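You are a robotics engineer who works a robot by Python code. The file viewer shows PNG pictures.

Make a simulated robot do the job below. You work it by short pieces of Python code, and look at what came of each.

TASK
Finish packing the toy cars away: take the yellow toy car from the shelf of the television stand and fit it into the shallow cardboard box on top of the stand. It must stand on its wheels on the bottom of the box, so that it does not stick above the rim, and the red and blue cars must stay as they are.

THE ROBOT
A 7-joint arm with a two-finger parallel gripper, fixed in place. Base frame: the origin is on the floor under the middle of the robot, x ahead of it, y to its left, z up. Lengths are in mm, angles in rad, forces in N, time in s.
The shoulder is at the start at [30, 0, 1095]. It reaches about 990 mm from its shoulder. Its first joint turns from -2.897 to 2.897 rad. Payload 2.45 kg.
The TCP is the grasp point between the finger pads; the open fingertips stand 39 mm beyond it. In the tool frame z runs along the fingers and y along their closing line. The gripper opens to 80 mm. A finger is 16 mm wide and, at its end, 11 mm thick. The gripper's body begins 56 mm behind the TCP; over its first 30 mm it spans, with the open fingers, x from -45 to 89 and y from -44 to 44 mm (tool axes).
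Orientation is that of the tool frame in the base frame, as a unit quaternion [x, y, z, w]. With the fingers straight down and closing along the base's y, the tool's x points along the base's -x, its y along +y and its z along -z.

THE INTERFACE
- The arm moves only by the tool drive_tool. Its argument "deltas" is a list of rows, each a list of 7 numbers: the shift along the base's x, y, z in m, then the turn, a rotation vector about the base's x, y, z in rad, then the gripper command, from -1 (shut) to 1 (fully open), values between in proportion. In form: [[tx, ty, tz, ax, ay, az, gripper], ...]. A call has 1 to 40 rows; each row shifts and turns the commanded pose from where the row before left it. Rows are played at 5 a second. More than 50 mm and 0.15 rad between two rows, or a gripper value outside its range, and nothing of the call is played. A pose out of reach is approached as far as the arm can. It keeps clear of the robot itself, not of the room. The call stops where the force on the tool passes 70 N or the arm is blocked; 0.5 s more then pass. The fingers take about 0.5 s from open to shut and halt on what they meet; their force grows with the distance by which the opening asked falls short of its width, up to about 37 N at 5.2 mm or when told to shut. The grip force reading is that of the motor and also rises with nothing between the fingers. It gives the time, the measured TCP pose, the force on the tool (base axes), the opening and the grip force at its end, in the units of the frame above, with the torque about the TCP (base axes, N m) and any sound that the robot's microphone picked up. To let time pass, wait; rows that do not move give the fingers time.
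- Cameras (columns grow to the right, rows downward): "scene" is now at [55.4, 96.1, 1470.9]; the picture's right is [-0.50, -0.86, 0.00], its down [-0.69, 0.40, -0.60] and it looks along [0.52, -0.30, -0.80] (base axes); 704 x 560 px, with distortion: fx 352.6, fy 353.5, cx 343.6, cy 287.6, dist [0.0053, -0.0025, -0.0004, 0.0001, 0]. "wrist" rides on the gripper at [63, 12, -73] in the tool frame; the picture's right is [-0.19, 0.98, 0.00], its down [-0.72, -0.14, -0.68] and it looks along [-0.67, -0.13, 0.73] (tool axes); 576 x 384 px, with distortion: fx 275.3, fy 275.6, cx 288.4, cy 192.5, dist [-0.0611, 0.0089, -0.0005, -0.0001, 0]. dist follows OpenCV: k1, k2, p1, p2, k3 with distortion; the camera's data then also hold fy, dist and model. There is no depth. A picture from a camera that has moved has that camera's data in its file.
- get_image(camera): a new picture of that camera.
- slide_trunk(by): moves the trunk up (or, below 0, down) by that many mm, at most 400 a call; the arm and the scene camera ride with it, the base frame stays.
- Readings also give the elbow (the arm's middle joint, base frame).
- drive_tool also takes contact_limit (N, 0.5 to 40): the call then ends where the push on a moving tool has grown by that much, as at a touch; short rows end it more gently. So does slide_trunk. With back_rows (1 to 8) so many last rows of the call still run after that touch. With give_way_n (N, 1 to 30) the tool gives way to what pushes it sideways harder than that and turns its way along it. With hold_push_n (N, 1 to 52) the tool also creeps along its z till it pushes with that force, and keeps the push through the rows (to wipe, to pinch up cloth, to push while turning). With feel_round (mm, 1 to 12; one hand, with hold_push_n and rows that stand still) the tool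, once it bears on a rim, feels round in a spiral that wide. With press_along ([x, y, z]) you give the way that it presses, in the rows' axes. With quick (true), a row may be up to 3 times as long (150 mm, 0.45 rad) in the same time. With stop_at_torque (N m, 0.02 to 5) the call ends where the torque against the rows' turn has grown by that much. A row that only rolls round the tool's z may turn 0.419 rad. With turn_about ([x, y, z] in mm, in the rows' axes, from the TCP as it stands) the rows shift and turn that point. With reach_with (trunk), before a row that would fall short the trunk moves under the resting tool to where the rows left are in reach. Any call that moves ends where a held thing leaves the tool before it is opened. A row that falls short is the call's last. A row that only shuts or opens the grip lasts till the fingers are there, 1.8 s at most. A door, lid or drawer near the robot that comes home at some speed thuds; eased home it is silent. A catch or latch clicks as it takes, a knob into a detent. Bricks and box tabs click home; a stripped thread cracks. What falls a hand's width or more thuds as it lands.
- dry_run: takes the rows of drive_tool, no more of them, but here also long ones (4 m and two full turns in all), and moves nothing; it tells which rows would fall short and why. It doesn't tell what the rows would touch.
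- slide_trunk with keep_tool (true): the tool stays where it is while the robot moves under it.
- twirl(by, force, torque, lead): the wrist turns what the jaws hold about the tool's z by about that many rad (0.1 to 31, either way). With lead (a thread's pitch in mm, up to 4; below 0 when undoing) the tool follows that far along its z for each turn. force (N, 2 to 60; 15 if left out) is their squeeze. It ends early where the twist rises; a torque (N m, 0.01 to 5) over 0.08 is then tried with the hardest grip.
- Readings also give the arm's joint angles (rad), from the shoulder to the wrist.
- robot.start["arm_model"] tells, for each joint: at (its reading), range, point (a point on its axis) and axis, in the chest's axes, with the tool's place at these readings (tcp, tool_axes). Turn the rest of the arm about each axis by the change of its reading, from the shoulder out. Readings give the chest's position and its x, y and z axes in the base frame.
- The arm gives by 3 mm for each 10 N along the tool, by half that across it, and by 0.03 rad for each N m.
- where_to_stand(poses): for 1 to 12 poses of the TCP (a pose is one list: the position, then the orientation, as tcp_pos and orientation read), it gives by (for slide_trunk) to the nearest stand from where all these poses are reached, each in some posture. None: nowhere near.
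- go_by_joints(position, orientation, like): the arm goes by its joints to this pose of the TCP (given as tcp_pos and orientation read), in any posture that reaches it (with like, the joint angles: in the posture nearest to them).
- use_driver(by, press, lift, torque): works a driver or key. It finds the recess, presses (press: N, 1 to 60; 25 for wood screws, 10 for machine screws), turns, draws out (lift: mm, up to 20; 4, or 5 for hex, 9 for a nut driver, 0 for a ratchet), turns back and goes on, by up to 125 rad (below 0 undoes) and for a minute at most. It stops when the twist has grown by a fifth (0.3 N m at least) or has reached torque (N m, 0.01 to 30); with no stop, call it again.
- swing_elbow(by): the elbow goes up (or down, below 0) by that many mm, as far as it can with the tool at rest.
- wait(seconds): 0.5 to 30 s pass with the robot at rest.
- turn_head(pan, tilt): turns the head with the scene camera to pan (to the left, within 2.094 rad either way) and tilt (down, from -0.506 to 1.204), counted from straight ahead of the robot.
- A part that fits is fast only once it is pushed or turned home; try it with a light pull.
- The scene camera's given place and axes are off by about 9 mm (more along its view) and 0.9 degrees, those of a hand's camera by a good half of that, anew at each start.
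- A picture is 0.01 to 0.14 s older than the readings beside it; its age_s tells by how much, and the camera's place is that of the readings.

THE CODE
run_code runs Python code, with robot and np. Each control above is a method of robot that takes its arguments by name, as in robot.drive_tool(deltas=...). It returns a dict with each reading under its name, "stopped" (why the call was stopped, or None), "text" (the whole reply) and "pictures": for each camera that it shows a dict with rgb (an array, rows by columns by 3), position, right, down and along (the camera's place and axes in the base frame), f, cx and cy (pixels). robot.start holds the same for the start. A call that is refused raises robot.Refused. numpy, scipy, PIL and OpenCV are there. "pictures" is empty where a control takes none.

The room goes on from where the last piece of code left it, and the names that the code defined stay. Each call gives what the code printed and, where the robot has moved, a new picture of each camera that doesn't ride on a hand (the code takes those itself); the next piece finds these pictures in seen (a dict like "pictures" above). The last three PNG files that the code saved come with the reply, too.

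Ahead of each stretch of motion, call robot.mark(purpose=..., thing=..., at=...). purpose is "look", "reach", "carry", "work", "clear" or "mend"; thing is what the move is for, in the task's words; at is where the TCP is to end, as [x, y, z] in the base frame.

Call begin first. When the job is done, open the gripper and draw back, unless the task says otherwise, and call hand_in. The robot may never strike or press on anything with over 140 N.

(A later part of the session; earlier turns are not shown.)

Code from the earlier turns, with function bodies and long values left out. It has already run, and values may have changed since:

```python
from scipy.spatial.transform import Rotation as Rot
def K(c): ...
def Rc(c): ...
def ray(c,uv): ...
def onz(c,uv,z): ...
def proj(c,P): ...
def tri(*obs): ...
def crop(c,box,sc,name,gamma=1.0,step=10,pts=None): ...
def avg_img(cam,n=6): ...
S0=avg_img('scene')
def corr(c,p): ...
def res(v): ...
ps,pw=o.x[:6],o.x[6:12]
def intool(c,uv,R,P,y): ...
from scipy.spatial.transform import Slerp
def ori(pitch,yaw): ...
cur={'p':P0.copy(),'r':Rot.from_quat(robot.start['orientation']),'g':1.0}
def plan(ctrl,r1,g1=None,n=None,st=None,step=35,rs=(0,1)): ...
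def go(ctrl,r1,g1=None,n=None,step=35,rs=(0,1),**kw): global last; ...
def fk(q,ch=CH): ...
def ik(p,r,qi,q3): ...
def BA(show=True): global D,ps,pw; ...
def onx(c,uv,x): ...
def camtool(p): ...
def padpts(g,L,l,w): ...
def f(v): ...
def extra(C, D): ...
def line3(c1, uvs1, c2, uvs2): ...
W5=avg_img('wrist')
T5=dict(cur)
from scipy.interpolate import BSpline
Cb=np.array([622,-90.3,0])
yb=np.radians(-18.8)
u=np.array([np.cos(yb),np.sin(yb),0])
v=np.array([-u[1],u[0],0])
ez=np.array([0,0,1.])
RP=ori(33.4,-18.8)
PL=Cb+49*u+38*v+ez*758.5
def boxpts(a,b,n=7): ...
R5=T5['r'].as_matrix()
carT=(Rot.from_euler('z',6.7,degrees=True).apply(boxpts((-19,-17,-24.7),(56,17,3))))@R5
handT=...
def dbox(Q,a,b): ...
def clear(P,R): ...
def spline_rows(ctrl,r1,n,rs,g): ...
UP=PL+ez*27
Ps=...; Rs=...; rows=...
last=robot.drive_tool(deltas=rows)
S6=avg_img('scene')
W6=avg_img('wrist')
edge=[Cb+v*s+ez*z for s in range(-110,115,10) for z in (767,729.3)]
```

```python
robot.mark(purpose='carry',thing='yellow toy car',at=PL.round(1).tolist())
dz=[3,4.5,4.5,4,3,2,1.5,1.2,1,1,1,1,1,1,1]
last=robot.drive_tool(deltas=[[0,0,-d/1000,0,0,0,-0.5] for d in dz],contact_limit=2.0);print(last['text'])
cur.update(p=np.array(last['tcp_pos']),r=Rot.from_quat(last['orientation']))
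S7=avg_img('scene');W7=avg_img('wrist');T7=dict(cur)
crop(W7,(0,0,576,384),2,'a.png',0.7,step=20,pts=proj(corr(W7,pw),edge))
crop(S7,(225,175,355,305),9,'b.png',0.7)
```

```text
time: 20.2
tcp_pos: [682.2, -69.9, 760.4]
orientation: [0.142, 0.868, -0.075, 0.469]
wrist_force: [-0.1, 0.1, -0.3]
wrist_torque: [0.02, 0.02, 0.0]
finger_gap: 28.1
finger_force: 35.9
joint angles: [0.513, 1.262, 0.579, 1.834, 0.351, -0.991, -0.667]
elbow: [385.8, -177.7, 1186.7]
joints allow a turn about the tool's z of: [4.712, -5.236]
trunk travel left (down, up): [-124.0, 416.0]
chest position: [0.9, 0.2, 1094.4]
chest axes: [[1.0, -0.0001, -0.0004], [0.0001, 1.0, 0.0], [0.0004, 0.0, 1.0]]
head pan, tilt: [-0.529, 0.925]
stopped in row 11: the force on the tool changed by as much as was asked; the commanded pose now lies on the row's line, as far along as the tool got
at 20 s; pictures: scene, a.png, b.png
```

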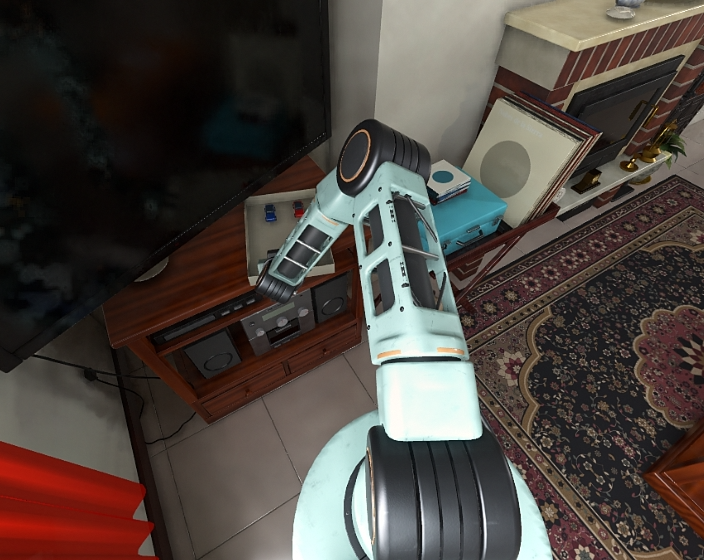

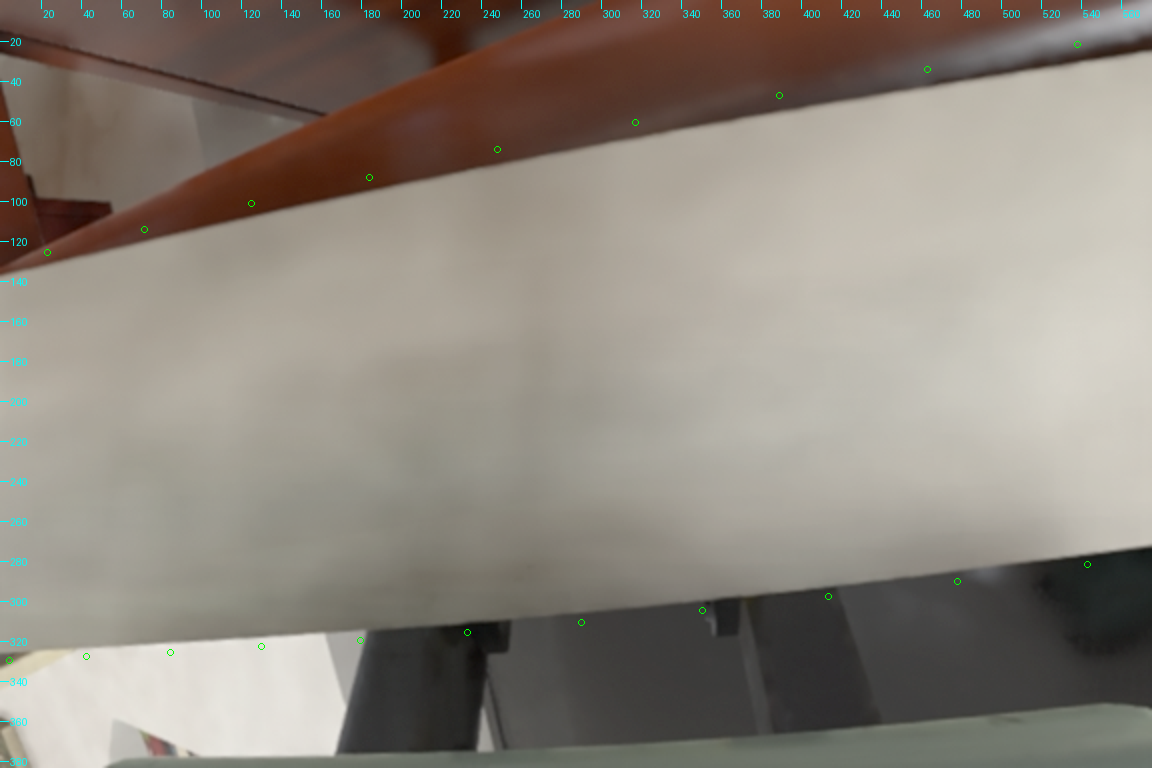

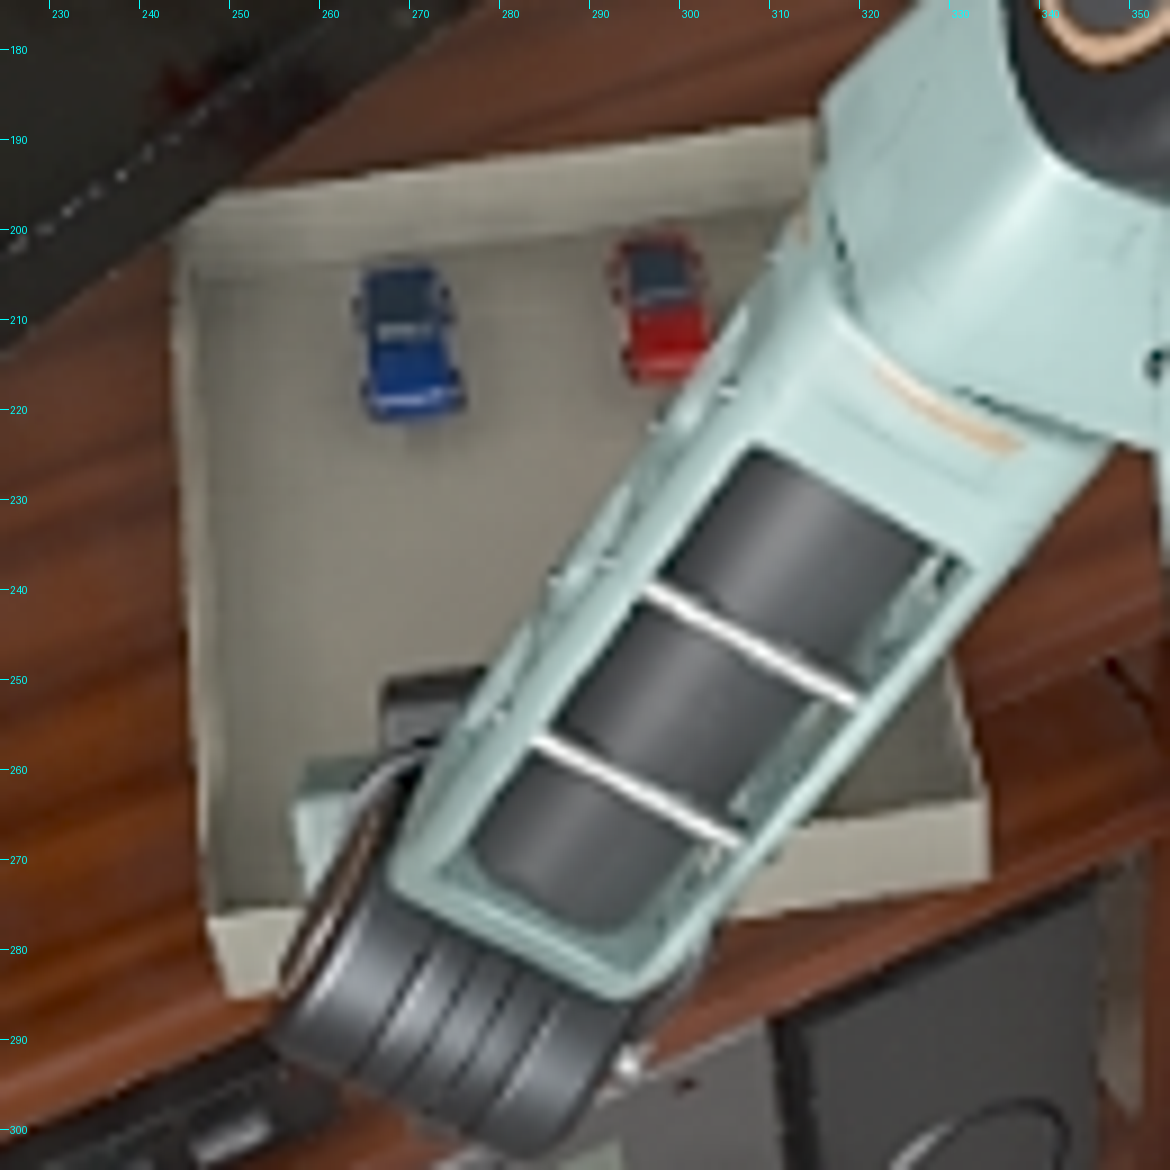

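```python
END=np.array([575,-160,860.])
robot.mark(purpose='clear',thing='yellow toy car',at=END.tolist())
p=cur['p']
rows,Ps,Rs=spline_rows([p+ez*25-u*3,p+ez*65-u*10,(630,-105,850),END],ori(45,-12),13,(0.25,1.0),0.15)
for P,R in zip(Ps,Rs):print(P.round(0),clear(P,R)[4:])
last=robot.drive_tool(deltas=[[0,0,0,0,0,0,0.15]]);print(last['text'])
if last['finger_gap']>42 and not last['stopped']:
    last=robot.drive_tool(deltas=rows);print(last['text'])
cur.update(p=np.array(last['tcp_pos']),r=Rot.from_quat(last['orientation']),g=0.15)
S8=avg_img('scene');W8=avg_img('wrist')
crop(W8,(0,0,576,384),3,'a.png',0.8,step=20)
crop(S8,(225,175,355,305),9,'b.png',0.7)
crop(S0,(225,175,355,305),9,'c.png',0.7)
```

```text
[682. -70. 760.] [ 12. 159.  10.  10.]
[682. -70. 764.] [ 15. 162.  12.  13.]
[681. -69. 773.] [ 24. 171.  18.  22.]
[678. -69. 787.] [ 38. 184.  28.  36.]
[674. -71. 803.] [ 55. 201.  40.  53.]
[664. -76. 821.] [ 72. 221.  55.  70.]
[651. -87. 834.] [ 85. 234.  60.  83.]
[ 636. -101.  843.] [ 94. 244.  61.  91.]
[ 620. -115.  849.] [103. 252.  62.  96.]
[ 606. -129.  853.] [112. 260.  65. 100.]
[ 594. -142.  856.] [120. 266.  68. 103.]
[ 584. -151.  858.] [127. 271.  70. 105.]
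[ 577. -158.  860.] [131. 274.  71. 106.]
[ 575. -160.  860.] [133. 276.  71. 107.]
time: 21.0
tcp_pos: [680.7, -70.5, 758.8]
orientation: [0.142, 0.868, -0.075, 0.469]
wrist_force: [0.1, -0.1, -0.1]
mean force: [0.2, -0.03, 0.01]
wrist_torque: [0.0, 0.0, 0.02]
finger_gap: 45.8
finger_force: 0.0
joint angles: [0.513, 1.262, 0.579, 1.836, 0.351, -0.993, -0.665]
elbow: [385.8, -177.7, 1186.7]
joints allow a turn about the tool's z of: [4.712, -5.236]
trunk travel left (down, up): [-124.0, 416.0]
chest position: [0.9, 0.2, 1094.5]
chest axes: [[1.0, -0.0001, -0.0003], [0.0001, 1.0, 0.0], [0.0003, 0.0, 1.0]]
head pan, tilt: [-0.529, 0.925]
time: 24.2
tcp_pos: [571.8, -159.3, 859.9]
orientation: [0.097, 0.919, -0.042, 0.38]
wrist_force: [-0.1, 0.6, -0.5]
wrist_torque: [-0.05, 0.02, -0.01]
finger_gap: 45.8
finger_force: 0.1
joint angles: [0.836, 0.878, 0.609, 2.18, 0.318, -0.625, -0.728]
elbow: [268.4, -233.7, 1328.6]
joints allow a turn about the tool's z of: [5.236, -5.061]
trunk travel left (down, up): [-124.0, 416.0]
chest position: [0.8, 0.1, 1094.5]
chest axes: [[1.0, -0.0001, -0.0003], [0.0001, 1.0, 0.0001], [0.0003, -0.0001, 1.0]]
head pan, tilt: [-0.529, 0.925]
at 24 s; pictures: scene, a.png, b.png, c.png
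```

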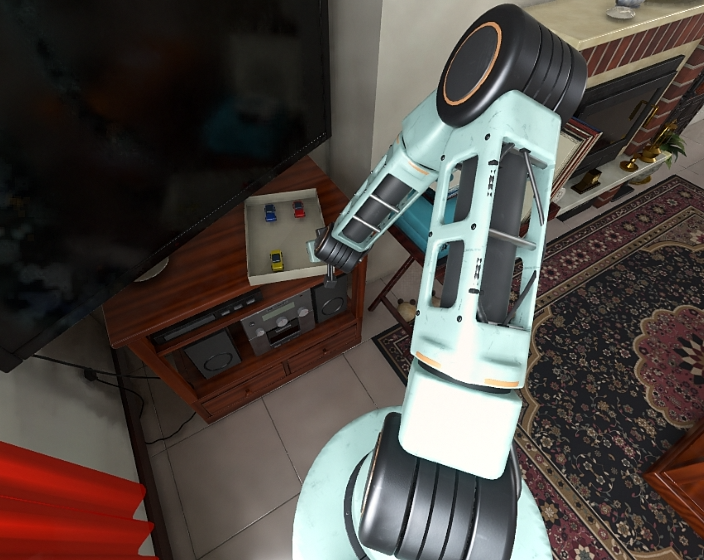

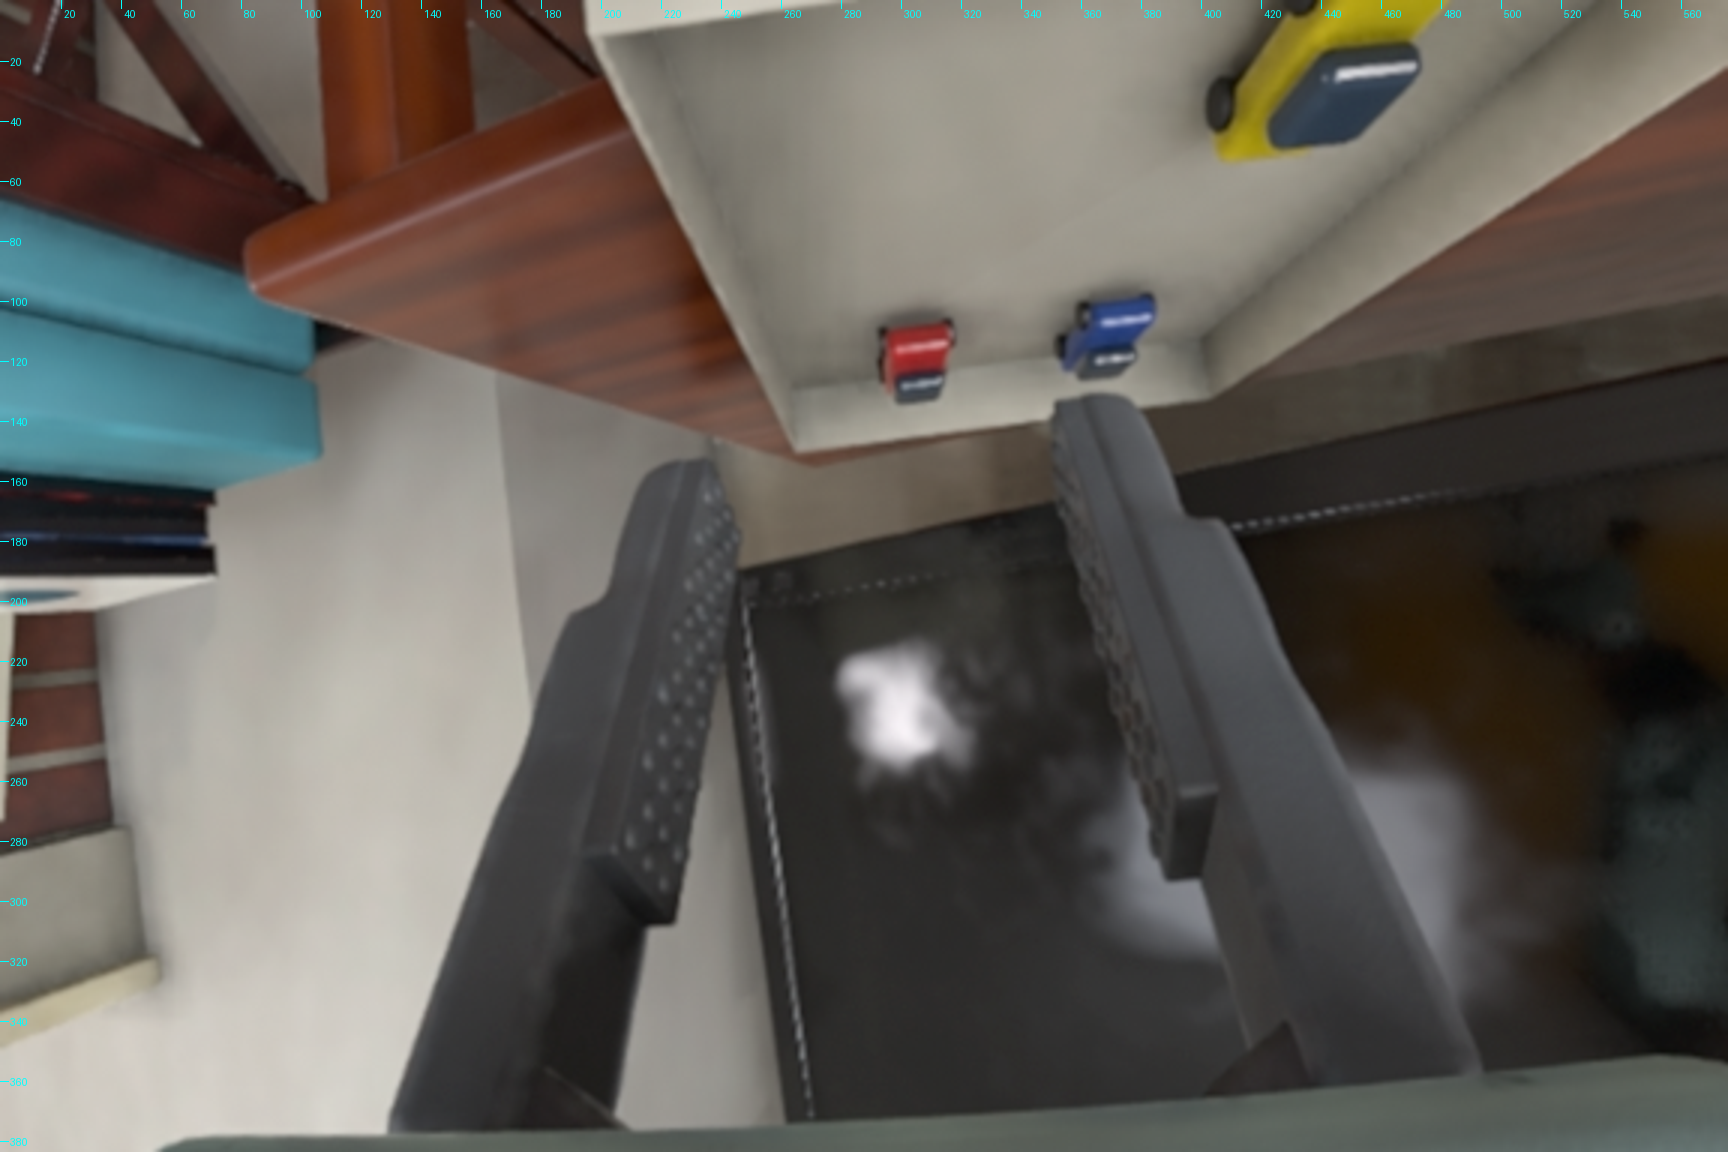

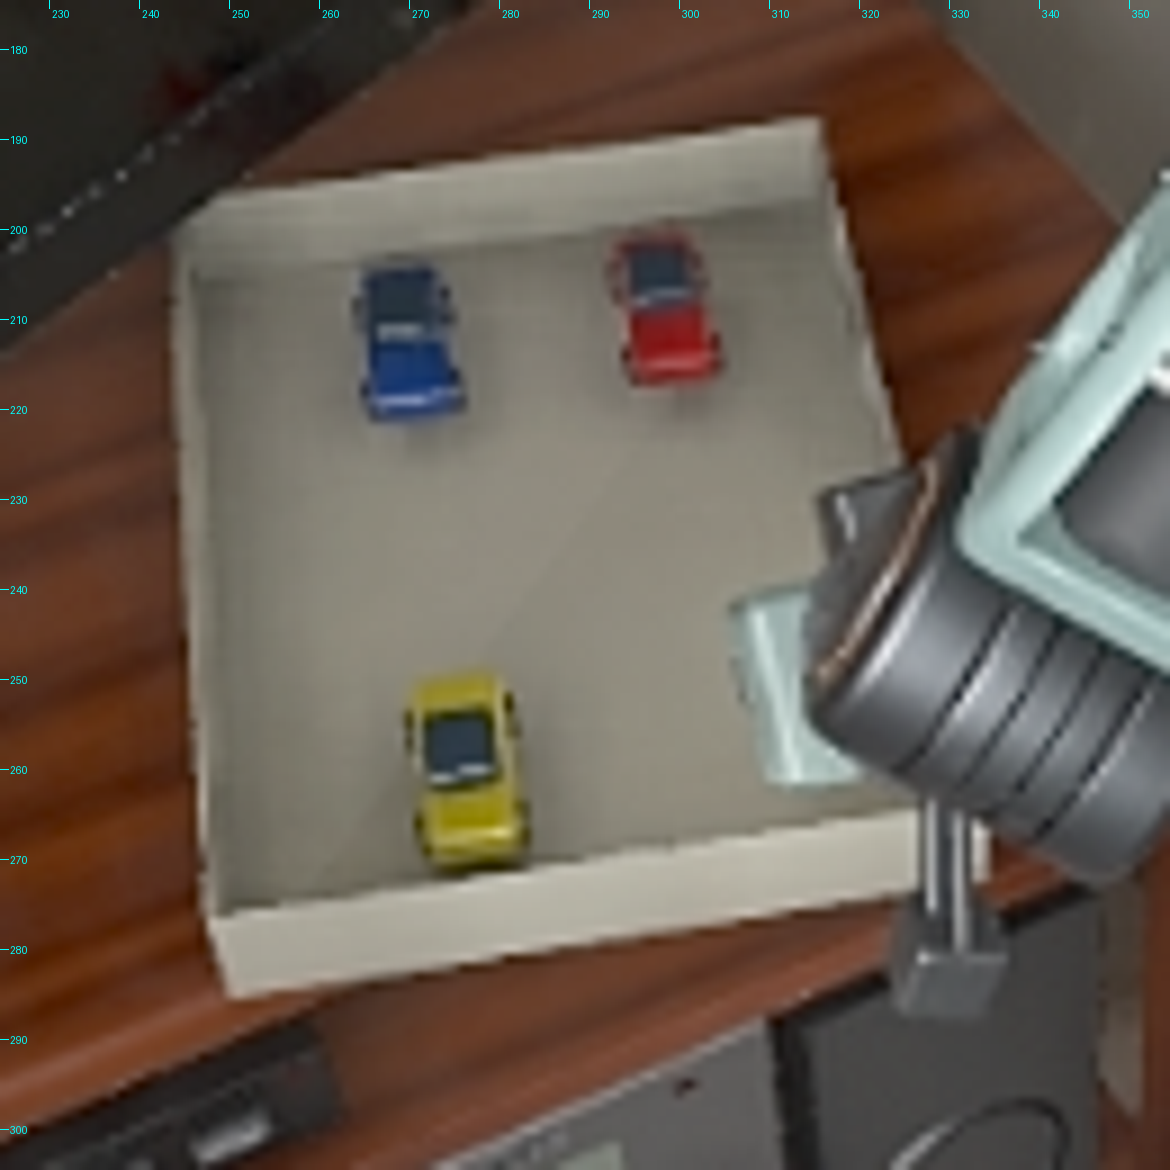

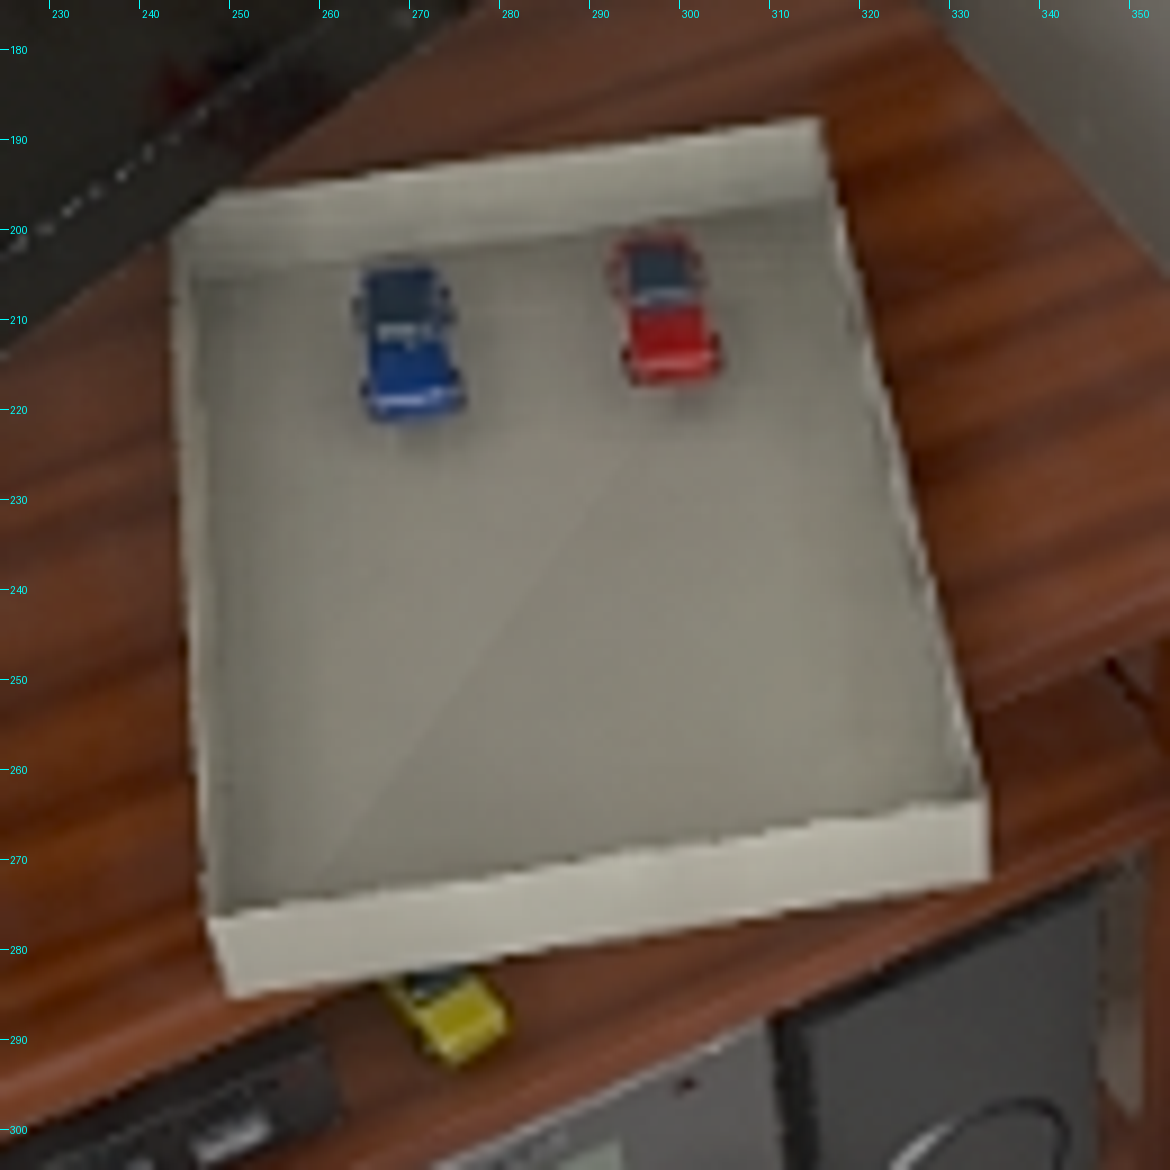

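```python
a,b=corr(S8,ps),corr(W8,pw)
print('roof front',tri((a,(276,260.3)),(b,(458,23))),'roof middle',tri((a,(275.5,256.7)),(b,(448,35.5))))
print('wheels',tri((a,(281.3,253.7)),(b,(406,34))),tri((a,(282.7,266)),(b,(433,-3))))
print('rim',tri((a,(315.6,187.6)),(b,(265,150))),tri((corr(S0,ps),(333.9,263.1)),(b,(196,11.5))))
```

```text
roof front (array([678.2, -70.5, 759.5]), [0.2, 0.2]) roof middle (array([690.1, -74.4, 760.3]), [0.0, 0.0])
wheels (array([708.9, -97.6, 741.5]), [0.2, 0.2]) (array([665.8, -83.2, 743.5]), [2.2, 2.2])
rim (array([ 893.6, -306.3,  766.1]), [0.6, 0.6]) (array([ 584.5, -199. ,  766.6]), [0.5, 0.5])
at 24 s; pictures: none, as the robot has not moved
```

Request:
hand_in()

```text
Handed in.
```

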